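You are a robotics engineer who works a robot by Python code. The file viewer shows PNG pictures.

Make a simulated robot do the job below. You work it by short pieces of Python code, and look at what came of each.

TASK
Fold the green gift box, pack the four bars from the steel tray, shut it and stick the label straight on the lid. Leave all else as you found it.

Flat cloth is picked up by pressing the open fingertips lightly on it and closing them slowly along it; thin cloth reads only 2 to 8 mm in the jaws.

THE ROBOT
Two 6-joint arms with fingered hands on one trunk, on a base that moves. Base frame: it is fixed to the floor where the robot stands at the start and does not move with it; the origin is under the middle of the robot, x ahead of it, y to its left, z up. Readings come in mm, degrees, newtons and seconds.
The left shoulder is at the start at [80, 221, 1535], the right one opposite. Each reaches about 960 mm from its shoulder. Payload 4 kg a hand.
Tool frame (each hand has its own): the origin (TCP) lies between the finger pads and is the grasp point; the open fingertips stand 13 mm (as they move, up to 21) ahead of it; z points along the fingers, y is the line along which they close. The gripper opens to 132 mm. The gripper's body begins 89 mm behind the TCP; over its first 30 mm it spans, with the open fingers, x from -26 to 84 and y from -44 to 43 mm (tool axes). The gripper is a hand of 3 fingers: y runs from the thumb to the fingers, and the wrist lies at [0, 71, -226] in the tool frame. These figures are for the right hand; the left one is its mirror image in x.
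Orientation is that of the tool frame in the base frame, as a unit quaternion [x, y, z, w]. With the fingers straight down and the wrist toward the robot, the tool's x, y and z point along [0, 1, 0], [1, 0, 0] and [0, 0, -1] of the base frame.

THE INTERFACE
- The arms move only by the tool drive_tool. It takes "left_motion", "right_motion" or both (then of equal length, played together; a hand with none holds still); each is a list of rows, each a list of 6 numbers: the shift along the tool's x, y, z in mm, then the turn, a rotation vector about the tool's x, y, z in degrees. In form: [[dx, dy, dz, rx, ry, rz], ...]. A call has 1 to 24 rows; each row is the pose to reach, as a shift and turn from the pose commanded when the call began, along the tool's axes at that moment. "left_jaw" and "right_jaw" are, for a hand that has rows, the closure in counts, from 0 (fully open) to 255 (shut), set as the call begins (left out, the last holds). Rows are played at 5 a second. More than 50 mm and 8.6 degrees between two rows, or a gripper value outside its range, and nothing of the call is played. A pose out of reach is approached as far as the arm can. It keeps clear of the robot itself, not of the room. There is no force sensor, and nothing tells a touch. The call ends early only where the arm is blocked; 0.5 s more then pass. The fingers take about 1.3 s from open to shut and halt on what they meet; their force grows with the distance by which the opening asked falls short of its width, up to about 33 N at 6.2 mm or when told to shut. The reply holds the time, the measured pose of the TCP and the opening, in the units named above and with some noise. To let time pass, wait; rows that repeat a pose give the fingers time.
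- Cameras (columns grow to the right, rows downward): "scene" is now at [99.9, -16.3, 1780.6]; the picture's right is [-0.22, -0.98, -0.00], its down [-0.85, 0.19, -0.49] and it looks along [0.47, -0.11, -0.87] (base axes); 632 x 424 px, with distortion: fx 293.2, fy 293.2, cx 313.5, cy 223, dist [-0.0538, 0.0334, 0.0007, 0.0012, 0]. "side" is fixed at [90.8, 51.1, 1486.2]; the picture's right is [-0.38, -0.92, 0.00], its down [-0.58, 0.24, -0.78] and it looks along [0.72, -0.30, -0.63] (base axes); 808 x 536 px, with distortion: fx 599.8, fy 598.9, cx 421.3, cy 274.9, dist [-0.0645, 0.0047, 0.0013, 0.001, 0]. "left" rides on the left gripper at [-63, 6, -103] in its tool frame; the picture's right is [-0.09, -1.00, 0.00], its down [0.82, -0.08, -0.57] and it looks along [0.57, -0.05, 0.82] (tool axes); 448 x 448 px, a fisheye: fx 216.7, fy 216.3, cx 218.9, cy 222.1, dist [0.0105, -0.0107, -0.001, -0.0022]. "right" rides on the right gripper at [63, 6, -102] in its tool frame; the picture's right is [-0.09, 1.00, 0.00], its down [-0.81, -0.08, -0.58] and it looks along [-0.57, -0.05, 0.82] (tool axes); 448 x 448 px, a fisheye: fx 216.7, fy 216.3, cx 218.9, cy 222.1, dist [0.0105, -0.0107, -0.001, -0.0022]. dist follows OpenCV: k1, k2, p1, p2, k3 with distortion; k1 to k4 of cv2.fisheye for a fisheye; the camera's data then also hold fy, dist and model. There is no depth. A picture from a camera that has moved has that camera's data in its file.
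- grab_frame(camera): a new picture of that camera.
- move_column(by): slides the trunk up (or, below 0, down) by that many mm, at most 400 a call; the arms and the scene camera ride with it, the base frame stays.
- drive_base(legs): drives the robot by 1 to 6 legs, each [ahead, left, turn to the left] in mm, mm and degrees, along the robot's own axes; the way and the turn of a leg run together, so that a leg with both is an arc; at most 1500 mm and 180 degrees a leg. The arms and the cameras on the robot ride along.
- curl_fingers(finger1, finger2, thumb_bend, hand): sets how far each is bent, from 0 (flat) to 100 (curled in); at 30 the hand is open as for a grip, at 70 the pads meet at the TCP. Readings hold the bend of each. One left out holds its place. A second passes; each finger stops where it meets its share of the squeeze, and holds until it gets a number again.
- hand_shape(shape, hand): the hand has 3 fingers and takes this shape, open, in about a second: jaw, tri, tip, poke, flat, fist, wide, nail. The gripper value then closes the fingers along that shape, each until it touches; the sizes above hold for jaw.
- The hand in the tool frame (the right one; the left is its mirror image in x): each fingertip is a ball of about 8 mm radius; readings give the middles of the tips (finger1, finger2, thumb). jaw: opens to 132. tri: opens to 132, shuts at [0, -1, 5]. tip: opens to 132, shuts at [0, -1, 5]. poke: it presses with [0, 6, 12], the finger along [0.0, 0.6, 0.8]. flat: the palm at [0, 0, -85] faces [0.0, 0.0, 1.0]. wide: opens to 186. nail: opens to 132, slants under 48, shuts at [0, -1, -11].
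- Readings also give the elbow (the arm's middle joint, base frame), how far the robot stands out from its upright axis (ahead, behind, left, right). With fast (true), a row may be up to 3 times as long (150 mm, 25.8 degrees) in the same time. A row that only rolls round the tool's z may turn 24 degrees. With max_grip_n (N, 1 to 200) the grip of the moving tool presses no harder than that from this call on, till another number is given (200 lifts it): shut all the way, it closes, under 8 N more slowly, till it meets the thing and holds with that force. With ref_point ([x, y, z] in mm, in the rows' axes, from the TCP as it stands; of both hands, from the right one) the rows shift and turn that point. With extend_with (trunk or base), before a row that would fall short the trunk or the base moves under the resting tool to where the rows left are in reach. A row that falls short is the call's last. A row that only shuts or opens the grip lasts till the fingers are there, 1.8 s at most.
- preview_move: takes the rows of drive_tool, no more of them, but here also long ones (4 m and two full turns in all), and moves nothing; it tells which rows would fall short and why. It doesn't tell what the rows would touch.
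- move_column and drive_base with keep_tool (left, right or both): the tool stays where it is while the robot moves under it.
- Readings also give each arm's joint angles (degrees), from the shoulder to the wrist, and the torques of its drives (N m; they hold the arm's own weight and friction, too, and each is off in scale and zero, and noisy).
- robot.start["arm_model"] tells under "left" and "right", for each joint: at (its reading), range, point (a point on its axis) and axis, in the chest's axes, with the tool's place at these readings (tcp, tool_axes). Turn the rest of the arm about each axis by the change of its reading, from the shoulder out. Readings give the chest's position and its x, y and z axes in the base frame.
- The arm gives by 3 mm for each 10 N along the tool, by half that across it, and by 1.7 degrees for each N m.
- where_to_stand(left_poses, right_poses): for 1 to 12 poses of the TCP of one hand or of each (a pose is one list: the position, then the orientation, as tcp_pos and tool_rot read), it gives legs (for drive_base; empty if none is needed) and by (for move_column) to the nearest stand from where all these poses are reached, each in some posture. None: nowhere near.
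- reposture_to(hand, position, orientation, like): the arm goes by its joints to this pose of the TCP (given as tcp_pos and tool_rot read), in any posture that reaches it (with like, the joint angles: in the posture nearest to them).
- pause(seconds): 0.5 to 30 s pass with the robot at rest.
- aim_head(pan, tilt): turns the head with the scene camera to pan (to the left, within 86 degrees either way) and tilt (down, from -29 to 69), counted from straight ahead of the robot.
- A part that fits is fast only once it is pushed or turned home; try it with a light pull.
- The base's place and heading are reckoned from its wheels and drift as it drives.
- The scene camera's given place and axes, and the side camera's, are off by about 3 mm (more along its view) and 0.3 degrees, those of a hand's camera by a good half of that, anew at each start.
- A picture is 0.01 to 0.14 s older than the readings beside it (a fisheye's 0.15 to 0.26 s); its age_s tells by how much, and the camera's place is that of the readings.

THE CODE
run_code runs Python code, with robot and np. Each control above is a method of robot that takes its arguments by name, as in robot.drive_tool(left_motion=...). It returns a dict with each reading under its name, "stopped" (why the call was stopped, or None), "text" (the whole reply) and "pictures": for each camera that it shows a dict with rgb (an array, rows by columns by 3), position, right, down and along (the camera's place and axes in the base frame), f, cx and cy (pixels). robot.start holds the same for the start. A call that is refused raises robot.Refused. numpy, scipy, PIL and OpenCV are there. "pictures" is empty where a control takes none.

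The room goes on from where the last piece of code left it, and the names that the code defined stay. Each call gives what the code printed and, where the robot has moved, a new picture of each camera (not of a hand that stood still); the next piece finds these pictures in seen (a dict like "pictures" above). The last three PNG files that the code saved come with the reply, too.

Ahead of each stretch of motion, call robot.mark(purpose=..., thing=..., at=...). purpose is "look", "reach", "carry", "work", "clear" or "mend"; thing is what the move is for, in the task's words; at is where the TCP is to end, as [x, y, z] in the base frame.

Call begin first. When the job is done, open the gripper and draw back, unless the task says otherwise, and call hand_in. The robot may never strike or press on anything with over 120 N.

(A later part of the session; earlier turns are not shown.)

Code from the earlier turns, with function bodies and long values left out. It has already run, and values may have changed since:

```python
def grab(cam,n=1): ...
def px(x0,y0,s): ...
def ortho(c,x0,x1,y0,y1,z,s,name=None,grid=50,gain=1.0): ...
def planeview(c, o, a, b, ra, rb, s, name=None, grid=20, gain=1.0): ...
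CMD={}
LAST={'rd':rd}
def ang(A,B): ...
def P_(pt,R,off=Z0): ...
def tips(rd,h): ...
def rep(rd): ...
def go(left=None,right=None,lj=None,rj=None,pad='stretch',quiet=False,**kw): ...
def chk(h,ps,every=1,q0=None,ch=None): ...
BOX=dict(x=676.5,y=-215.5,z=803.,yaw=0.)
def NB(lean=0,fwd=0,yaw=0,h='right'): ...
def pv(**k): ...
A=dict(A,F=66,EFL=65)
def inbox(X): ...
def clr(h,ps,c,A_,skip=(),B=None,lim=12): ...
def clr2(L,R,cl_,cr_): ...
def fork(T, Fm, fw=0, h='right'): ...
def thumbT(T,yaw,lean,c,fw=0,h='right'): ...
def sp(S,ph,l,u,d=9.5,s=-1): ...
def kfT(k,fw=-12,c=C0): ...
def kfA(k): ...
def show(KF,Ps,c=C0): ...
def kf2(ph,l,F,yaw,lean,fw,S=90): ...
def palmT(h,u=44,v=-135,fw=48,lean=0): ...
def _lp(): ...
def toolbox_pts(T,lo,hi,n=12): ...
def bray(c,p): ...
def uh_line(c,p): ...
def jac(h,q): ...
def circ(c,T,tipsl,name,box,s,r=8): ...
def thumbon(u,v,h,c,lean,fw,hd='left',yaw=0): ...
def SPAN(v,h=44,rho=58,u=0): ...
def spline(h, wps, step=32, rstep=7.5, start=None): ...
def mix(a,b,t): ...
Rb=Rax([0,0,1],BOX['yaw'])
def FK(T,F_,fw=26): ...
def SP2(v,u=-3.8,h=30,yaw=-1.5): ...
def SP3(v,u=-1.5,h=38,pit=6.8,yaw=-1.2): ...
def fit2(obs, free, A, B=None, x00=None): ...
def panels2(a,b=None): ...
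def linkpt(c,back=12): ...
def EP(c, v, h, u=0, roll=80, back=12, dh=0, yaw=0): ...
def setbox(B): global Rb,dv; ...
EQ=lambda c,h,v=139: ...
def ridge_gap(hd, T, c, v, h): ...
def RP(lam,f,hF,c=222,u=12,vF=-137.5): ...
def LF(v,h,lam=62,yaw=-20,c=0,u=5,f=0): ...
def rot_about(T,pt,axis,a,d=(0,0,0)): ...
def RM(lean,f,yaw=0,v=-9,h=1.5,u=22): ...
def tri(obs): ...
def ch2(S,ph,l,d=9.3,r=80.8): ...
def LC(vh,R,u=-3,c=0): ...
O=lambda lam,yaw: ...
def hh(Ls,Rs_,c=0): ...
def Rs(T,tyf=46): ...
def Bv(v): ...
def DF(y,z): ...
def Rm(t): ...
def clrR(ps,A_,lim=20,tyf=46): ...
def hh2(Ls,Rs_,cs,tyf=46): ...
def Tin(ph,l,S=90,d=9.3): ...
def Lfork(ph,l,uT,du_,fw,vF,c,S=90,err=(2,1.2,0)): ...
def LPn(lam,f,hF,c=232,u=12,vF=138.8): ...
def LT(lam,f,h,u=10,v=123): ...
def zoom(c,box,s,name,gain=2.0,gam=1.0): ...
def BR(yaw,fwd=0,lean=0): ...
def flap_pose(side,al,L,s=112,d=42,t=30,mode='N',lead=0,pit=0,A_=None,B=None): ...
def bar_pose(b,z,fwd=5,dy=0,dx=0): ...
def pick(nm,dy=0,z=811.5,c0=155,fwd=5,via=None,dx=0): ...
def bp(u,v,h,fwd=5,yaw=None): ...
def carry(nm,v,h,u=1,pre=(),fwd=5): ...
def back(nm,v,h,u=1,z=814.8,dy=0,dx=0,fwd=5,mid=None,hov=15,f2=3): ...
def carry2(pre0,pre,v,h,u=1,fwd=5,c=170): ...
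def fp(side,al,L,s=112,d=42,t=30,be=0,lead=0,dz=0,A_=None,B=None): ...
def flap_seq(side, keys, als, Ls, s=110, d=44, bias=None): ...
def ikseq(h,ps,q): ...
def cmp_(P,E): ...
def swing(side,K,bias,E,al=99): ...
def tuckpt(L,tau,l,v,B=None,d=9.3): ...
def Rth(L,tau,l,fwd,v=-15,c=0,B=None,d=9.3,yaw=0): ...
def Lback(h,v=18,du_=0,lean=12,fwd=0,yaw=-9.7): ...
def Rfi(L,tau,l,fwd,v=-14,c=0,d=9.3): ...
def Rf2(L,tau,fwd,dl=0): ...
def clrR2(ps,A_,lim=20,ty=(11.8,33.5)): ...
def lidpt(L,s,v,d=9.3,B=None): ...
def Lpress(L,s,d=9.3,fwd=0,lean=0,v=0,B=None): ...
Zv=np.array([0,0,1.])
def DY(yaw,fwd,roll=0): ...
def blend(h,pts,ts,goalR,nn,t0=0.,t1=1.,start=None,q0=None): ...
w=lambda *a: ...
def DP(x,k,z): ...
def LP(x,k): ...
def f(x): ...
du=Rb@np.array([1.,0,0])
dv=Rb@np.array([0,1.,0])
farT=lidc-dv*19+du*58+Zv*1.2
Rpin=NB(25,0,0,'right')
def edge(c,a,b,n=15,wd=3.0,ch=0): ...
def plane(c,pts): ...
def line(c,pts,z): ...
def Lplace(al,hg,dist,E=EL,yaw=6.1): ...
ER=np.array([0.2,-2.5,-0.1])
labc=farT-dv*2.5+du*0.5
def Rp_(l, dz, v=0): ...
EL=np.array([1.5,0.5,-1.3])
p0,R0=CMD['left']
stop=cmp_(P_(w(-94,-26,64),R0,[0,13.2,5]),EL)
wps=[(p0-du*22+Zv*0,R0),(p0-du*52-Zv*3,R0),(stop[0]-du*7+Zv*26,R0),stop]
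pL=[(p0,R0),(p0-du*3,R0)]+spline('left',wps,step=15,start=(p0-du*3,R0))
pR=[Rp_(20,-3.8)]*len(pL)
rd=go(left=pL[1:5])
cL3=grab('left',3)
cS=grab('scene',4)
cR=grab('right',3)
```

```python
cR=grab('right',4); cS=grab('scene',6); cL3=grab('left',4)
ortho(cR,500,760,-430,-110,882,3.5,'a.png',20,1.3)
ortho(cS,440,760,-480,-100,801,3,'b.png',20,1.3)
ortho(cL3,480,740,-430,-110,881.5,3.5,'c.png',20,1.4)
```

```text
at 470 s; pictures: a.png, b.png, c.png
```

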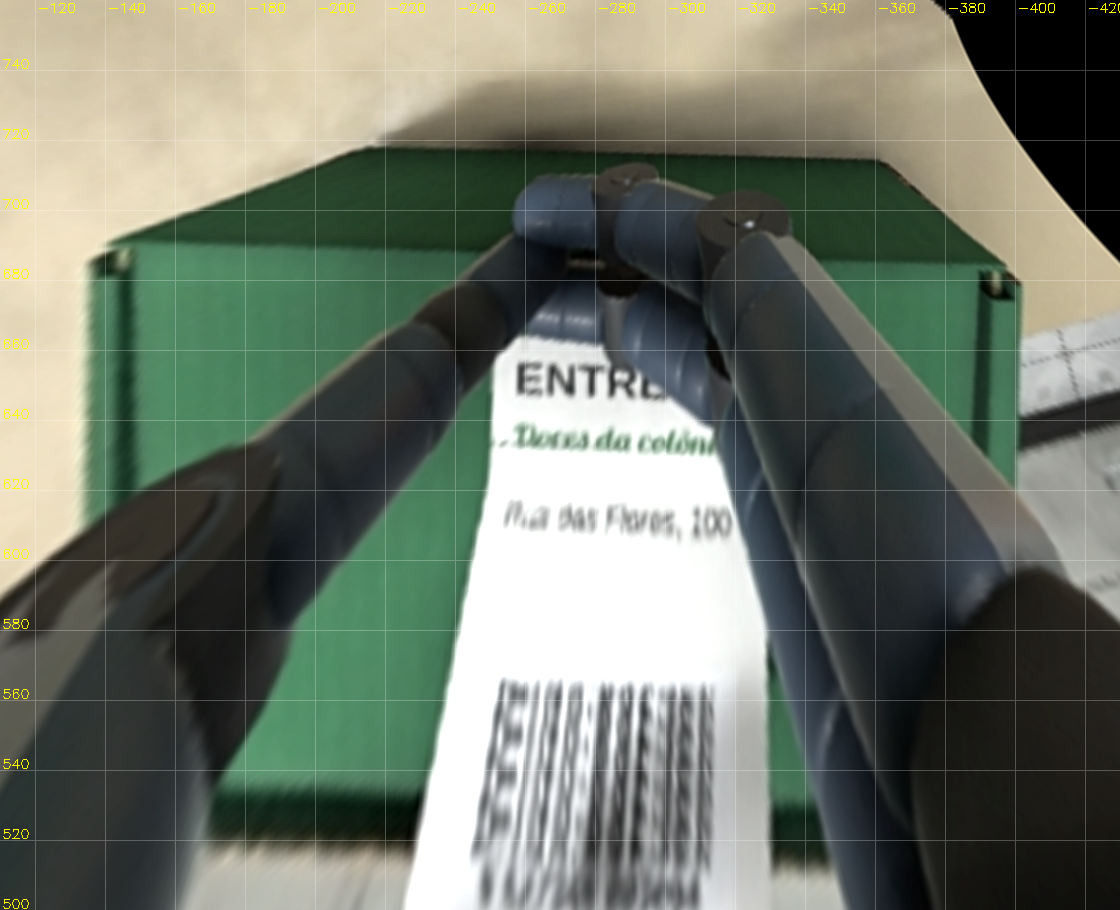

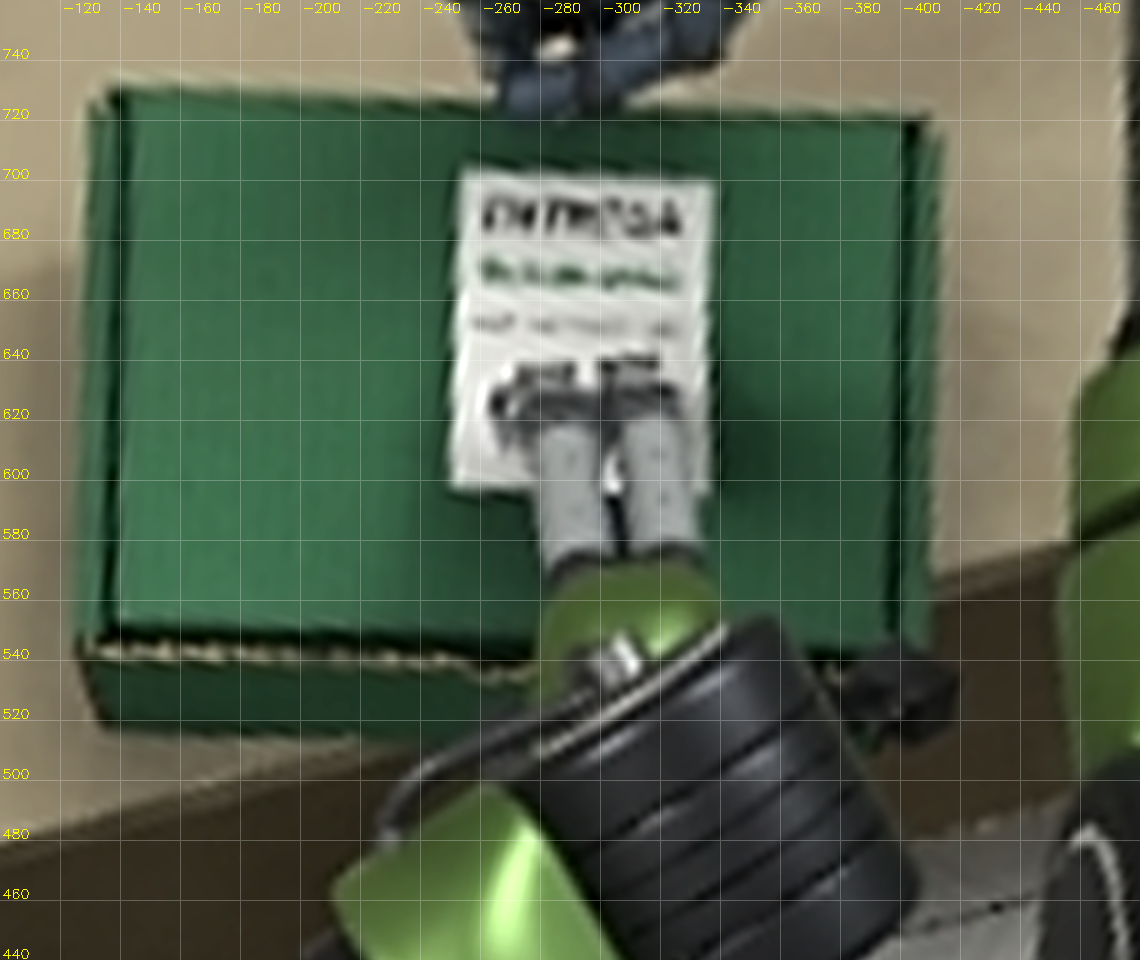

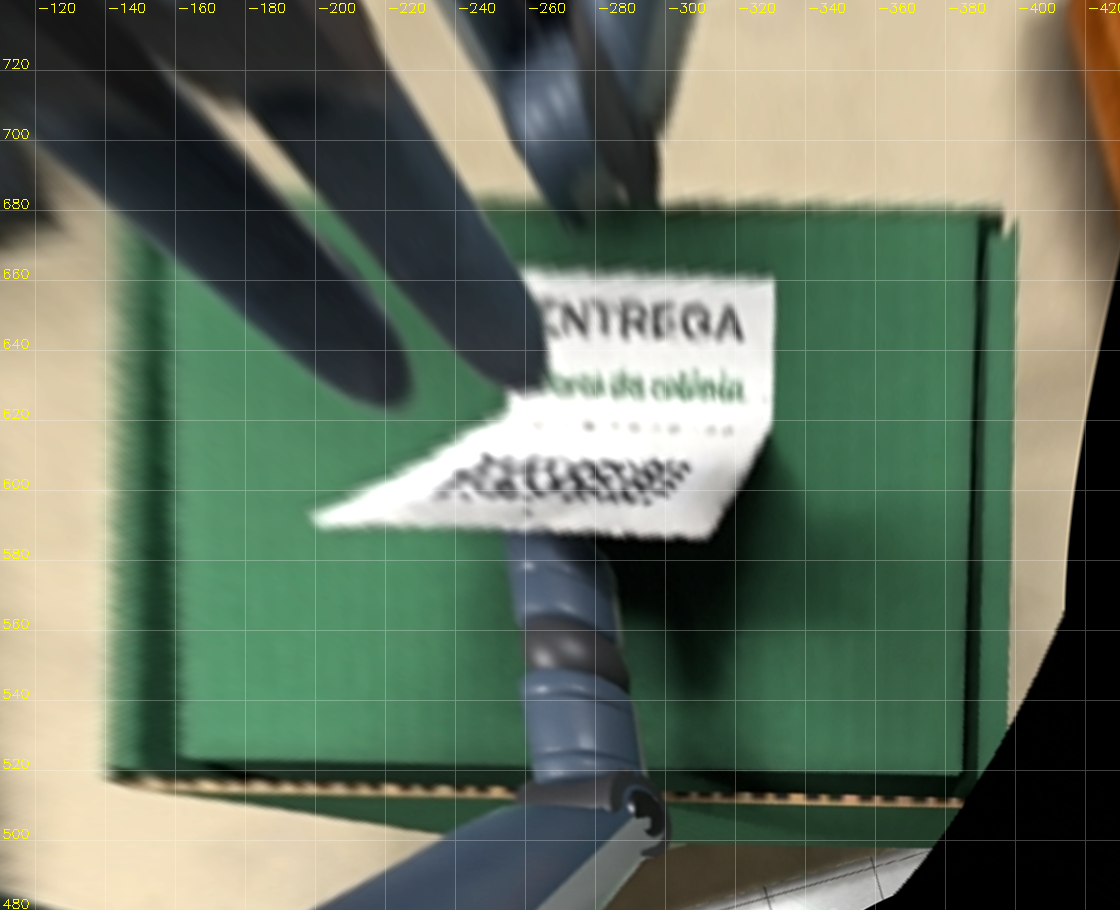

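```python
BOX.update(x=599.0,y=-265.7,yaw=-1.5); setbox(BOX); du=Rb@np.array([1.,0,0]); dv=Rb@np.array([0,1.,0])
qL=px(130,0,4); qS=px(230,170,8)
for k,v in {'nl':[(cL3,qL(365,1030)),(cS,qS(512,702))],'nr':[(cL3,qL(482,600)),(cS,qS(720,662))],'fr':[(cL3,qL(301,401)),(cS,qS(668,447))]}.items(): Y=tri(v); print(k,Y,inbox(Y))
print('thumb',inbox(tips(rd,'left')[2]), 'fingers',inbox(tips(rd,'left')[0]))
labc=np.array([663.0,-291.5,882.])
def zl(l): return 882.0-3.6*(l+22)/159+0.5
def Pk(l,dz,R,v=0):
    X=labc-du*l+dv*v; X[2]=zl(l)+8+dz
    return cmp_(P_(X,R,[0,1.2,5.6]),ER)
for lean,yaw in((25,7),(30,7),(30,15)):
    Rk=NB(lean,0,yaw,'right'); print(lean,yaw,ang(Rk,Rpin)); chk('right',[Pk(24,30,Rk),Pk(24,0,Rk)]); clr2([CMD['left']],[Pk(24,30,Rk),Pk(24,0,Rk)],232,255); clr2([(CMD['left'][0]-du*30,CMD['left'][1])],[Pk(24,0,Rk)],232,255)
print({k:v for k,v in rd.items() if 'right' in k and 'torq' in k})
```

```text
nl [ 554.8 -248.7  909.1] [[-44.7  15.8 107.1]]
nr [ 552.5 -325.3  908.9] [[-44.9 -60.8 106.9]]
fr [ 655.5 -330.1  882.9] [[ 58.2 -62.9  80.9]]
thumb [[-42.  -24.9  98.8]] fingers [[-25.8 -34.6 123. ]]
25 7 0.1999999999999996
right 2 rows; worst 0.0 qmin [   1.5   10.2    0.    84.7   65.5 -100.8   91.5] qmax [  1.5  10.3   0.   89.6  66.2 -98.7  96.1] end [  1.5  10.2   0.   84.7  65.5 -98.7  91.5]
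hands (41.4, 0, 'f20', 'f20')
hands (41.6, 0, 'wrist', 'arm')
30 7 5.003995864505417
right 2 rows; worst 0.0 qmin [   3.4   10.6    0.    81.7   70.1 -101.2   89.1] qmax [  3.4  10.7   0.   86.8  71.  -99.5  93.9] end [  3.4  10.7   0.   81.7  70.1 -99.5  89.1]
hands (41.5, 0, 'f20', 'f20')
hands (47.9, 0, 'wrist', 'arm')
30 15 9.262903049996751
right 2 rows; worst 0.0 qmin [   2.7   14.4    0.    76.4   69.5 -107.6   85.2] qmax [   2.7   14.6    0.    81.7   71.  -105.9   90.2] end [   2.7   14.6    0.    76.4   69.5 -105.9   85.2]
hands (42.4, 0, 'f20', 'f20')
hands (45.6, 0, 'wrist', 'arm')
{'right_joint torques': [-1.08, 15.53, -0.62, 6.08, 0.78, 0.08, -0.08]}
at 470 s; pictures: none, as the robot has not moved
```

```python
Rk=NB(30,0,7,'right'); p0,R0=CMD['right']; up=Pk(22,32,Rk)
pR=spline('right',[(p0+Zv*14,R0),(p0*.5+up[0]*.5+Zv*12,mix(R0,Rk,.5) if False else NB(27.5,0,7,'right')),up],step=20); print(len(pR))
robot.mark(purpose='mend',thing='label',at=[float(x) for x in Pk(24,0,Rk)[0]])
rd=go(right=pR)
rd=robot.hand_shape(shape='poke',hand='right'); LAST['rd']=rd; rep(rd)
cL3=grab('left',3); cR=grab('right',3)
zoom(cL3,(30,0,360,290),3,'l.png',gain=1.5); zoom(cR,(0,0,448,448),2,'r.png',gain=1.3)
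```

```text
4
t 471.5 stopped None chest [131.2, -216.4, 1439.6]
left tcp [ 560.  -288.7  915.7] err [1.6 2.2 0.4] aerr [-0.   0.1 -0. ] w 12.4 q [-58.4, -2.7, 0.0, 103.5, -18.0, -91.6, 62.7]
   tips [[572.1, -299.7, 925.0], [568.8, -275.8, 924.8], [556.0, -289.6, 900.9]] local [[-12.2, 13.5, 4.7], [11.9, 13.0, 4.2], [-0.5, -14.8, 3.9]] tq [0.71, 7.24, -0.72, 9.85, -0.14, -0.02, 0.23]
right tcp [ 640.4 -290.8  928.2] err [-0.6 -0.6  1.1] aerr [ 0.1 -0.3 -0.1] w 0.0 q [3.3, 10.2, 0.0, 87.9, 71.3, -101.1, 94.5]
   tips [[652.7, -290.2, 922.0], [627.7, -292.5, 923.9], [639.4, -288.4, 927.2]] local [[12.3, 3.6, 5.1], [-12.8, 2.6, 3.4], [-0.8, -1.6, 2.1]] tq [-0.14, 13.82, -0.66, 5.54, 0.95, -0.04, -0.15]
t 473.3 stopped None chest [131.5, -216.3, 1439.6]
left tcp [ 559.9 -288.7  915.7] err [1.5 2.2 0.4] aerr [-0.   0.1 -0. ] w 12.7 q [-58.4, -2.7, 0.0, 103.5, -18.0, -91.7, 62.7]
   tips [[572.0, -299.7, 925.0], [568.7, -275.8, 924.8], [555.7, -289.7, 899.9]] local [[-12.2, 13.5, 4.7], [11.9, 13.0, 4.2], [-0.5, -15.8, 4.2]] tq [1.13, 6.88, -0.82, 9.72, -0.17, 0.07, 0.2]
right tcp [ 640.8 -290.8  928. ] err [-0.2 -0.6  0.9] aerr [ 0.1 -0.1 -0.1] w 0.0 q [3.3, 10.3, 0.0, 87.8, 71.3, -101.2, 94.5]
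   tips [[655.7, -310.5, 938.9], [630.9, -314.3, 938.1], [644.2, -319.6, 925.4]] local [[13.0, 12.8, -19.9], [-12.1, 14.4, -20.0], [0.7, 26.4, -12.3]] tq [-0.67, 13.1, -0.47, 5.77, 0.8, 0.05, -0.11]
at 473 s; pictures: scene, right, side, l.png, r.png
```

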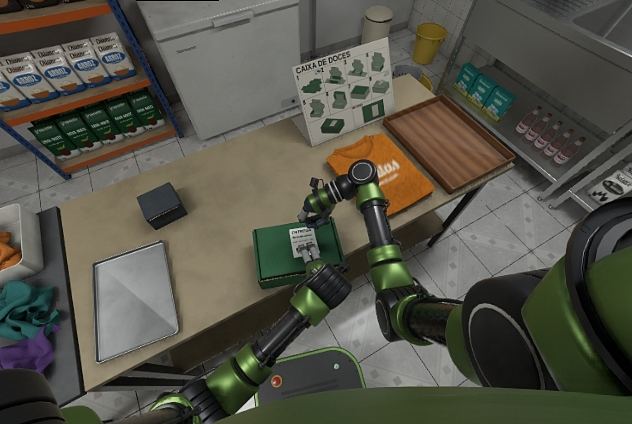

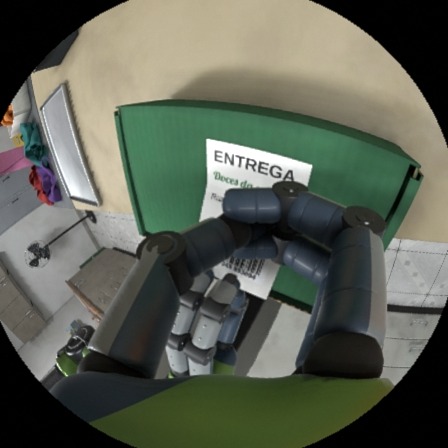

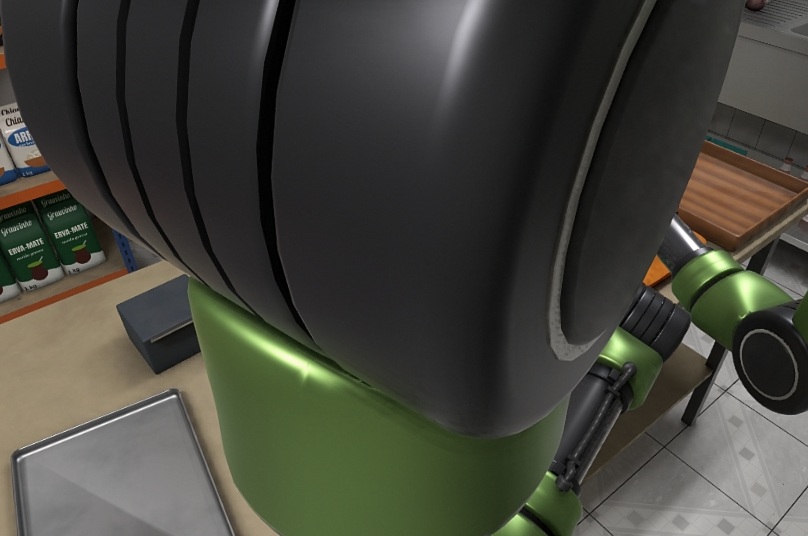

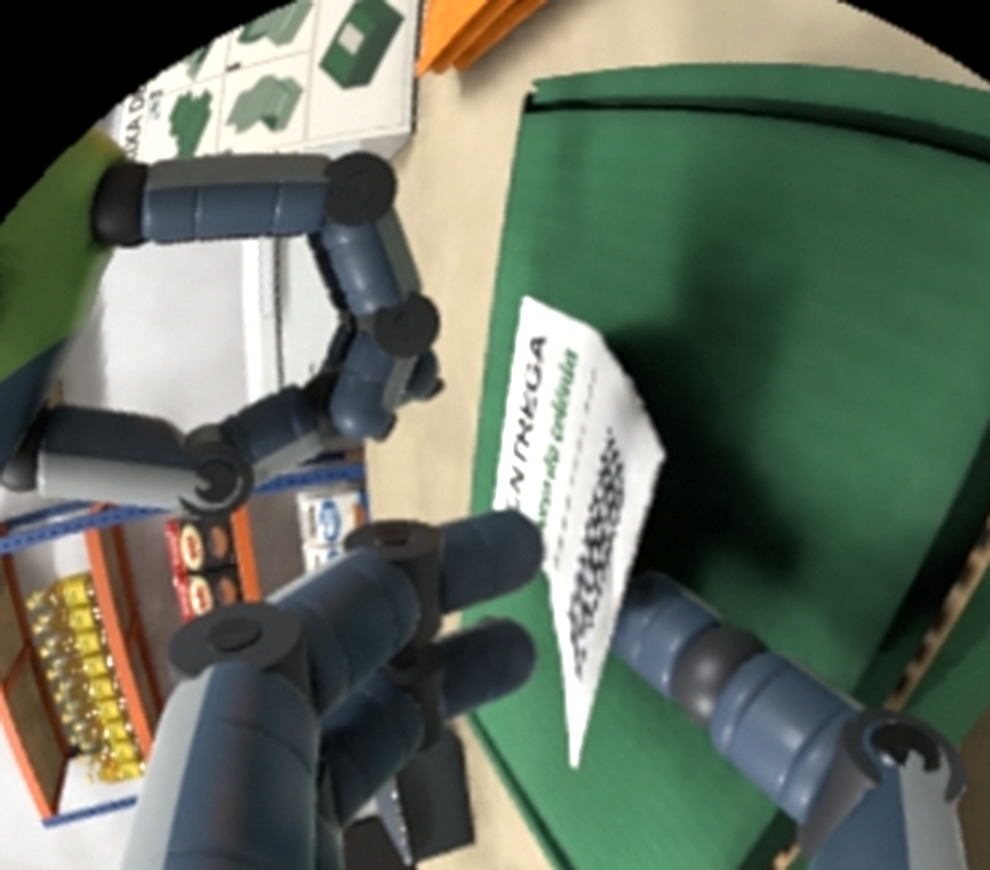

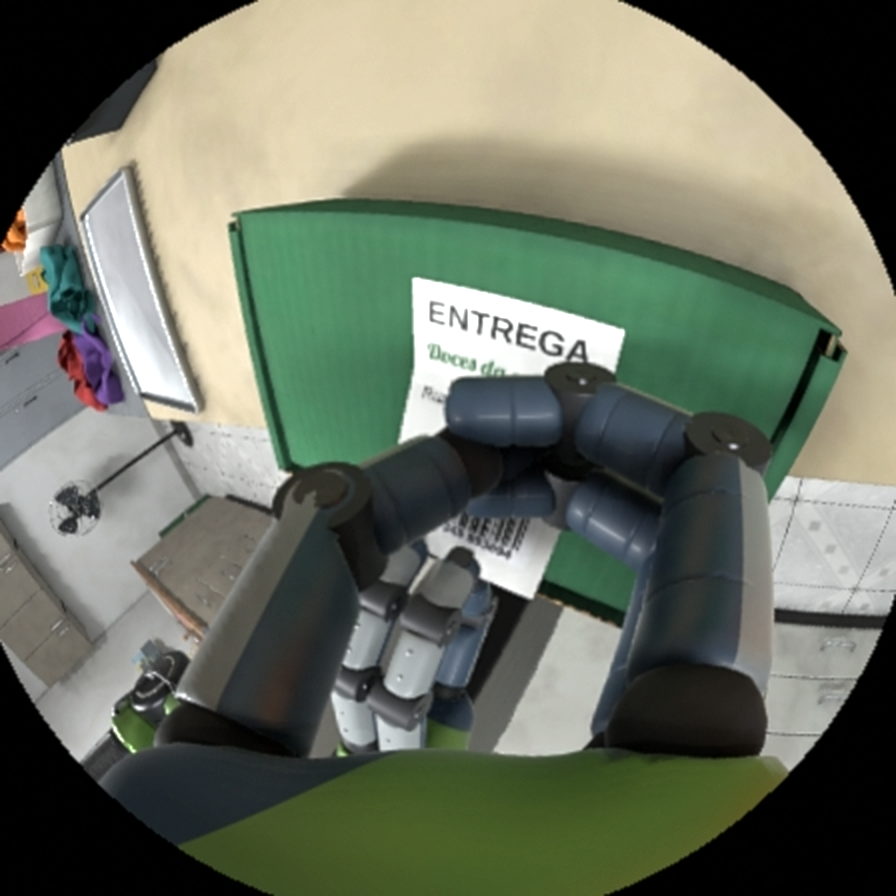

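```python
print(rd['text'][:2500])
zoom(cL3,(100,60,220,190),8,'l.png',gain=1.8)
```

```text
clock: 473.3
left_tcp_pos: [559.9, -288.7, 915.7]
left_tool_rot: [0.579, 0.644, 0.371, 0.334]
left_width: 12.7
left_shape: jaw
left_bend: [67.0, 67.0, 66.0]
left_fingertips: [[-12.2, 13.5, 4.7], [11.9, 13.0, 4.2], [-0.5, -15.8, 4.2]]
left_joint angles: [-58.4, -2.7, 0.0, 103.5, -18.0, -91.7, 62.7]
left_joint torques: [1.13, 6.88, -0.82, 9.72, -0.17, 0.07, 0.2]
left_elbow: [220.7, -13.5, 1064.1]
right_tcp_pos: [640.8, -290.8, 928.0]
right_tool_rot: [0.965, 0.046, -0.011, -0.259]
right_width: 0.0
right_shape: poke
right_bend: [75.0, 74.0, 70.0]
right_fingertips: [[13.0, 12.8, -19.9], [-12.1, 14.4, -20.0], [0.7, 26.4, -12.3]]
right_joint angles: [3.3, 10.3, 0.0, 87.8, 71.3, -101.2, 94.5]
right_joint torques: [-0.67, 13.1, -0.47, 5.77, 0.8, 0.05, -0.11]
right_elbow: [311.7, -441.2, 1078.7]
trunk travel left (down, up): [-693.0, 147.0]
robot x, y, heading: [132.4, -214.2, -0.0]
stands out: [608.0, 290.0, 319.0, 301.0]
chest position: [131.5, -216.3, 1439.6]
chest axes: [[1.0, -0.0055, -0.0018], [0.0055, 1.0, 0.0005], [0.0018, -0.0005, 1.0]]
head pan, tilt: [-12.8, 60.7]
at 473 s; pictures: l.png
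```

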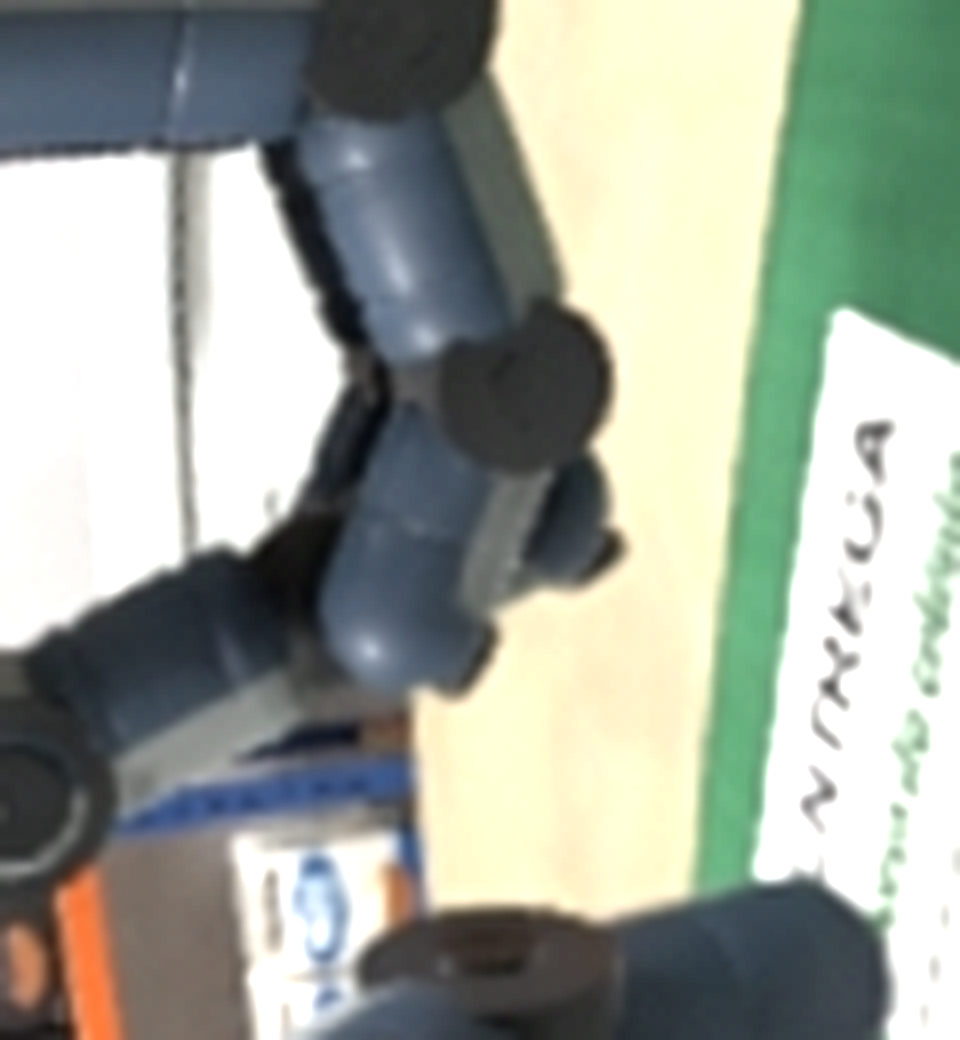

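```python
rd=robot.curl_fingers(thumb_bend=45,hand='right'); LAST['rd']=rd; print(rd['right_bend'],rd['right_fingertips'])
rd=robot.hand_shape(shape='poke',hand='right'); LAST['rd']=rd; print(rd['right_bend'],rd['right_fingertips']); print(tips(rd,'right'))
cL3=grab('left',3); cR=grab('right',3)
zoom(cL3,(30,0,360,290),3,'l.png',gain=1.5); zoom(cR,(0,0,448,448),2,'r.png',gain=1.3)
```

```text
[75.0, 75.0, 80.0] [[12.5, 14.3, -22.9], [-12.1, 13.6, -23.2], [0.0, 25.6, -16.3]]
[75.0, 75.0, 80.0] [[11.6, 13.2, -23.2], [-11.8, 13.7, -23.2], [0.5, 26.2, -14.4]]
[[ 654.5 -312.6  941.5]
 [ 631.2 -315.3  941.2]
 [ 644.1 -320.5  927.4]]
at 475 s; pictures: scene, side, l.png, r.png
```

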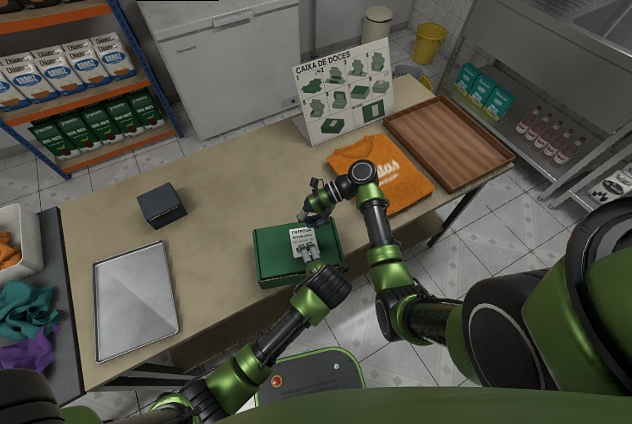

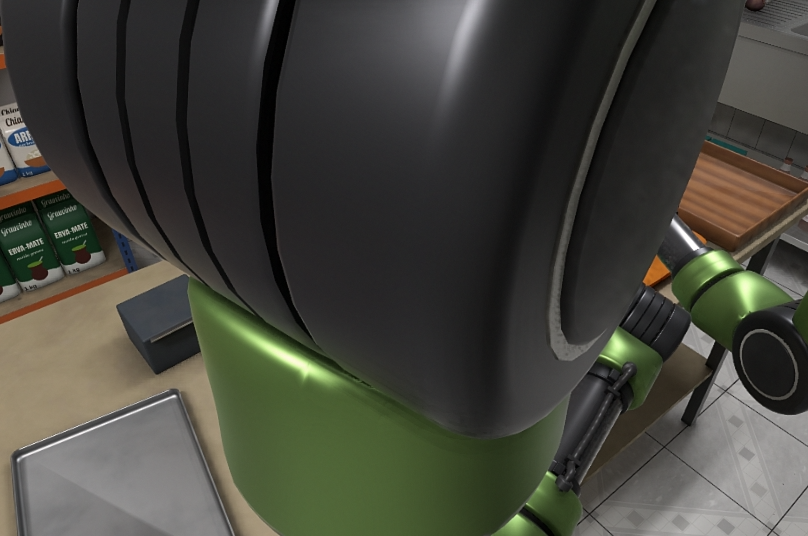

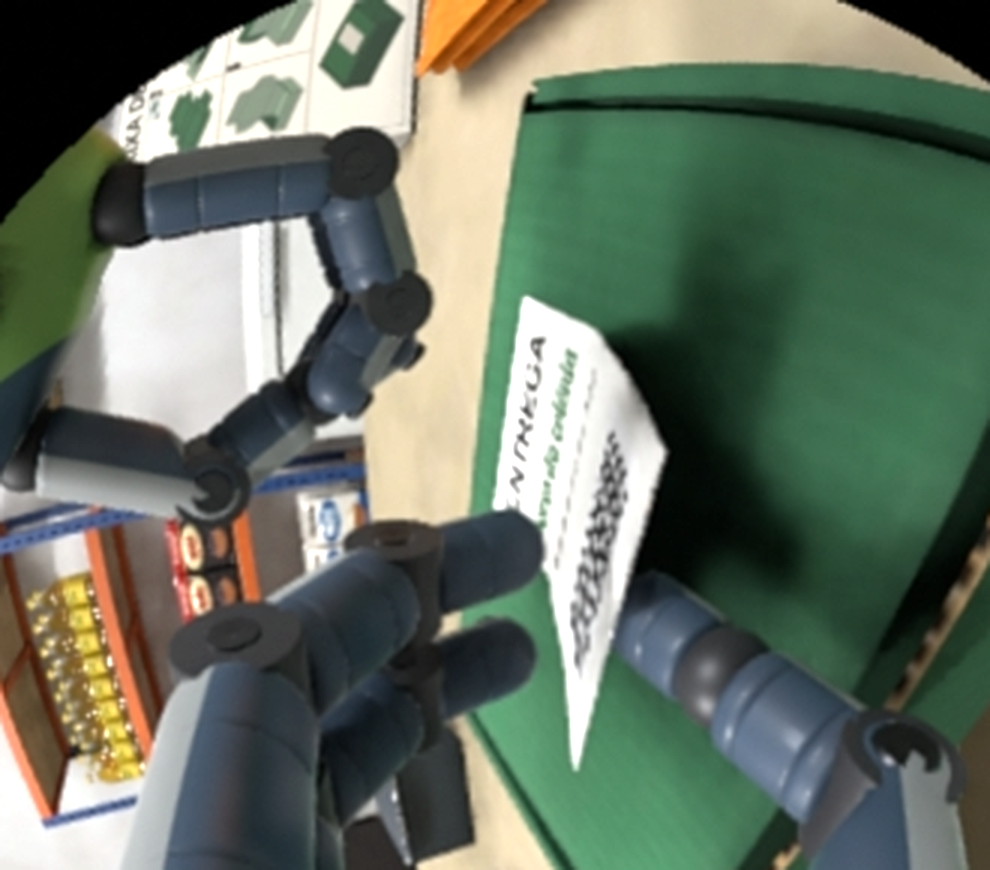

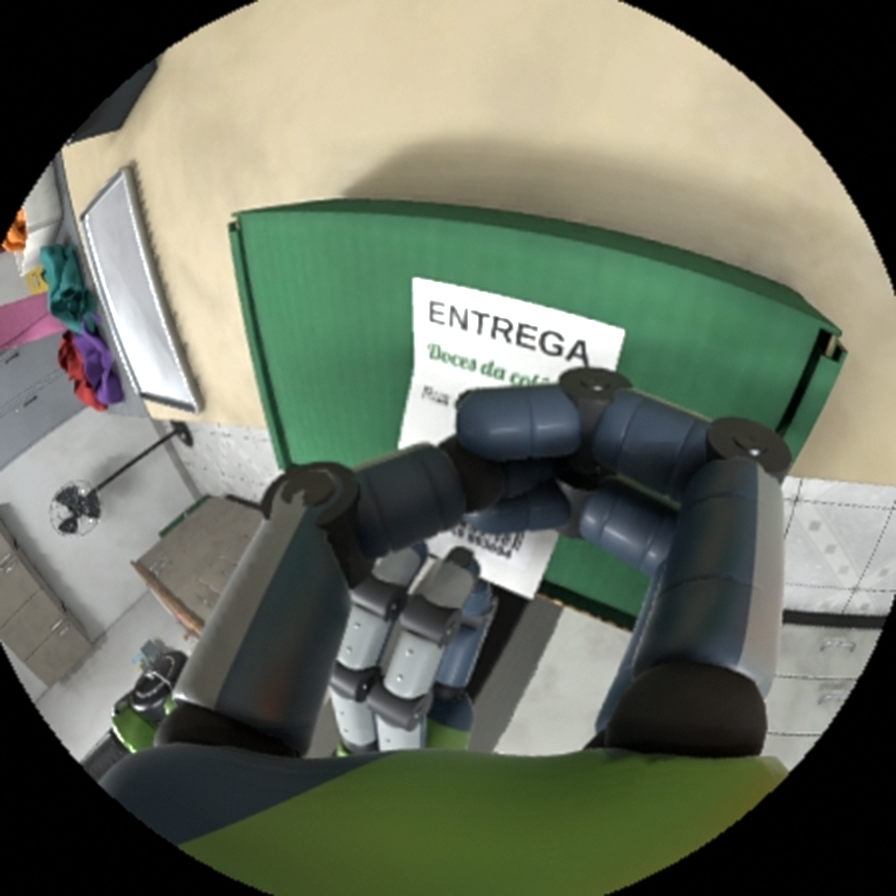

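```python
rd=robot.curl_fingers(finger1=52,finger2=52,thumb_bend=52,hand='right'); LAST['rd']=rd; print(rd['right_bend'],rd['right_fingertips'],rd['stopped']); print(tips(rd,'right'))
cL3=grab('left',3)
zoom(cL3,(30,0,360,290),3,'l.png',gain=1.5)
```

```text
[76.0, 76.0, 81.0] [[11.7, 7.8, -15.5], [-11.6, 9.5, -16.2], [0.5, 18.9, -11.5]] None
[[ 653.8 -304.1  937.5]
 [ 630.8 -308.2  937.2]
 [ 643.4 -312.8  928.5]]
at 477 s; pictures: scene, side, l.png
```

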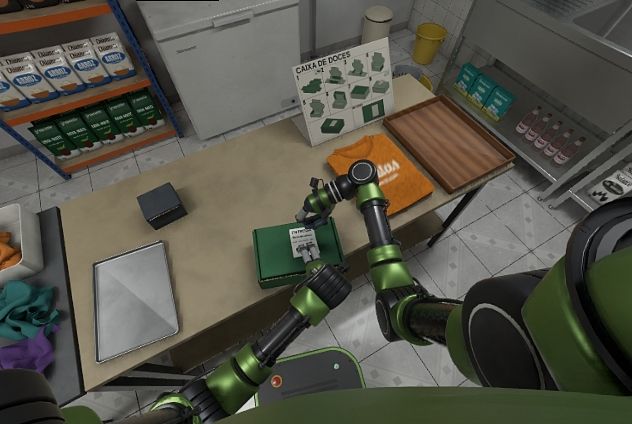

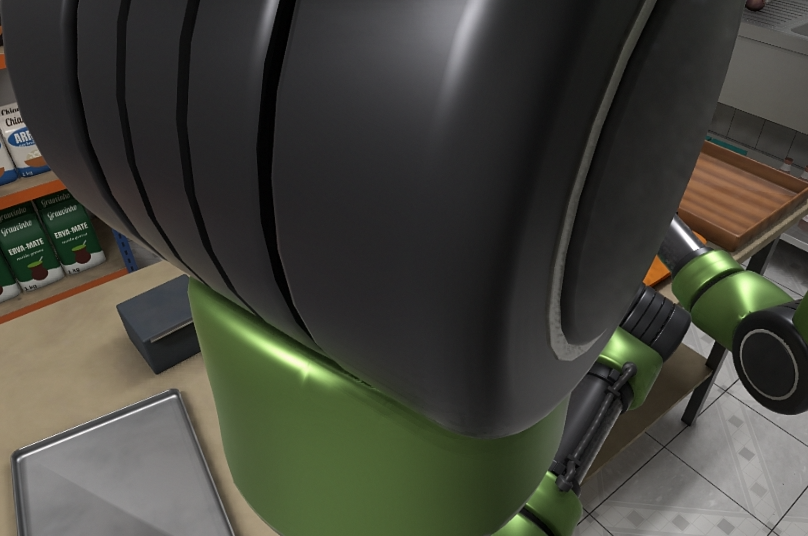

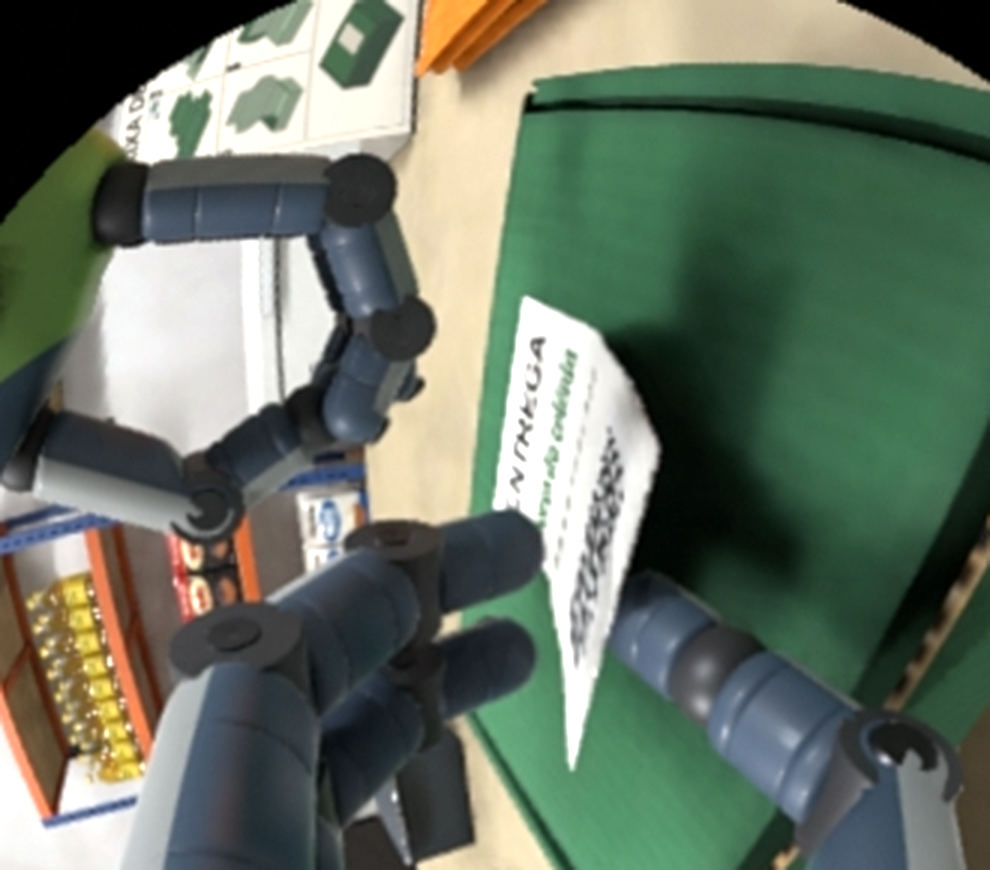

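```python
p0,R0=CMD['right']
robot.mark(purpose='mend',thing='right hand',at=[float(x) for x in p0+Zv*22])
rd=go(right=[(p0+Zv*11,R0),(p0+Zv*22,R0)],max_grip_n=200)
rd=robot.hand_shape(shape='jaw',hand='right'); LAST['rd']=rd; print(rd['right_bend'],rd['right_fingertips'],rd['stopped']); print(tips(rd,'right'))
cL3=grab('left',3)
zoom(cL3,(30,0,360,290),3,'l.png',gain=1.5)
```

```text
t 477.7 stopped None chest [131.5, -216.3, 1439.5]
left tcp [ 559.9 -288.7  915.7] err [1.5 2.2 0.4] aerr [-0.   0.1 -0. ] w 11.8 q [-58.4, -2.7, 0.0, 103.5, -18.0, -91.7, 62.7]
   tips [[572.0, -299.7, 925.0], [568.7, -275.8, 924.8], [555.3, -288.2, 900.2]] local [[-12.2, 13.5, 4.7], [11.9, 13.0, 4.2], [1.0, -15.7, 3.9]] tq [1.09, 6.98, -0.66, 9.74, -0.21, 0.05, 0.23]
right tcp [ 641.4 -292.3  949.5] err [ 0.4 -2.1  0.4] aerr [ 0.1 -0.1 -0.2] w 0.1 q [3.5, 10.5, 0.0, 91.0, 71.9, -102.4, 97.8]
   tips [[654.7, -302.1, 958.3], [630.3, -304.0, 958.5], [642.7, -306.9, 951.4]] local [[12.4, 5.1, -13.1], [-12.1, 4.7, -13.1], [-0.1, 11.7, -9.0]] tq [-0.79, 13.75, -0.5, 5.45, 0.95, -0.01, -0.09]
[33.0, 33.0, 28.0] [[12.2, 69.5, 7.5], [-12.0, 69.6, 7.4], [0.4, -71.4, 6.0]] None
[[ 659.  -347.3  908.1]
 [ 634.9 -349.7  908.1]
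 [ 635.6 -227.7  980. ]]
at 479 s; pictures: scene, right, side, l.png
```

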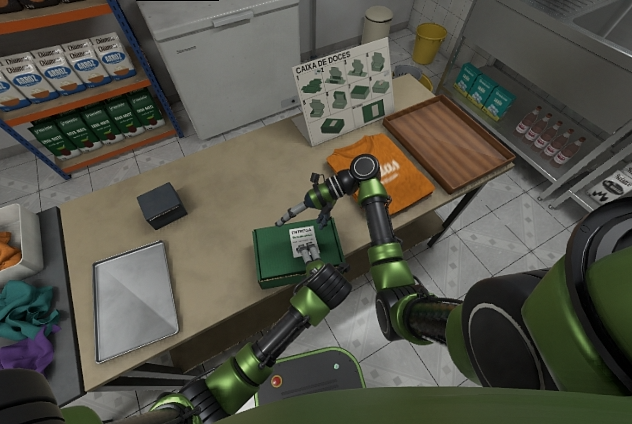

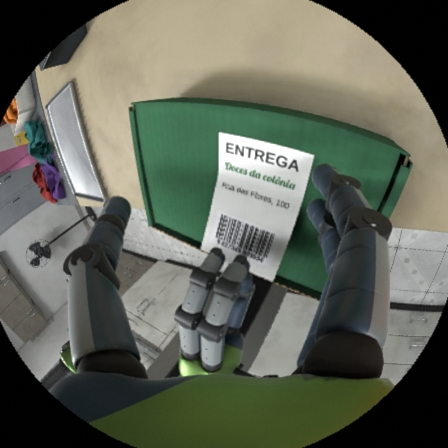

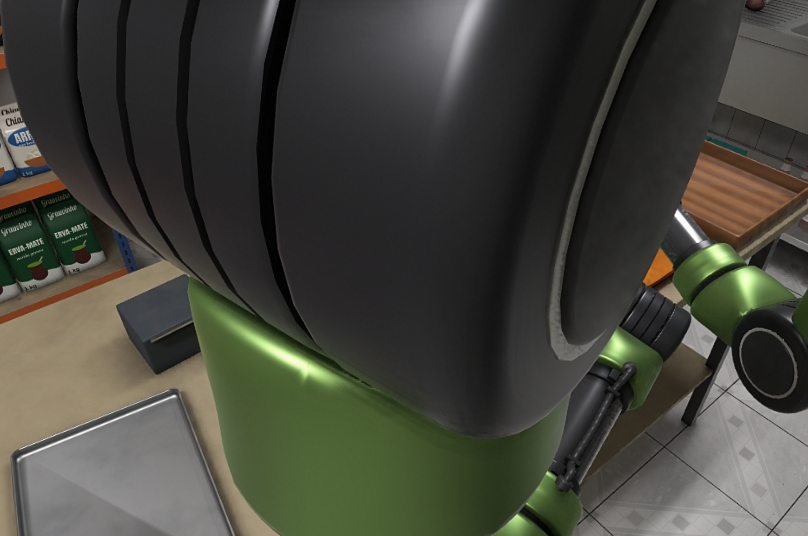

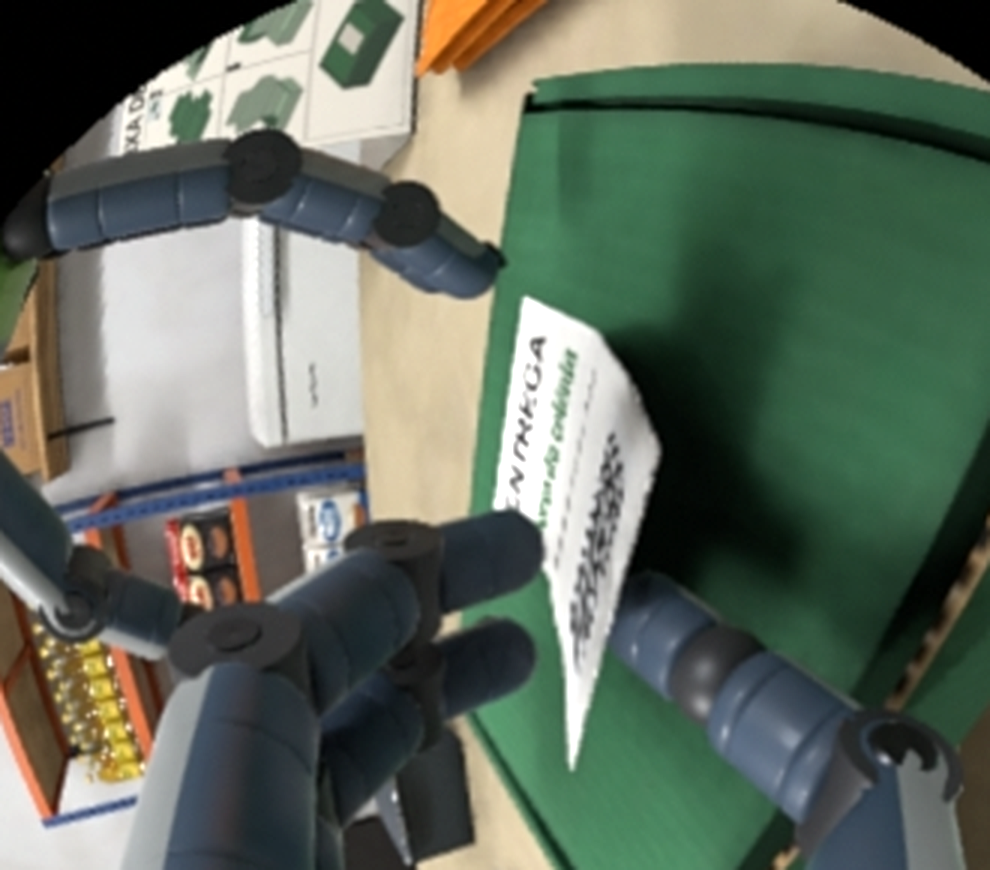

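```python
cR=grab('right',4); cRo=cR
planeview(cR,labc,-dv,-du,(-160,120),(-40,160),4,'a.png',20,1.2)
zoom(cR,(170,190,320,330),7,'b.png',gain=1.2)
print('far',line(cR,edge(cR,(223,133.5),(309,152.5),wd=3),882.3),'back',line(cR,edge(cR,(150,101),(260,103),wd=5,ch=0),882.5))
rd=robot.hand_shape(shape='poke',hand='right'); LAST['rd']=rd; print(rd['right_bend'],rd['right_fingertips'],rd['stopped']); print(tips(rd,'right'))
cL3=grab('left',3)
zoom(cL3,(30,0,360,290),3,'l.png',gain=1.5)
```

```text
far (array([ 663.5, -292.8,  882.3]), np.float64(-2.7594109482815905), np.float64(0.0722569403251644)) back (array([ 693.3, -237.4,  882.5]), np.float64(-1.0378691822785384), np.float64(0.9797973514591573))
[74.0, 74.0, 70.0] [[12.2, 14.5, -20.3], [-12.6, 14.1, -19.9], [0.9, 27.0, -12.2]] None
[[ 655.7 -313.8  959.7]
 [ 630.9 -315.6  959.5]
 [ 645.1 -321.6  946.4]]
at 480 s; pictures: scene, right, side, a.png, b.png, l.png
```

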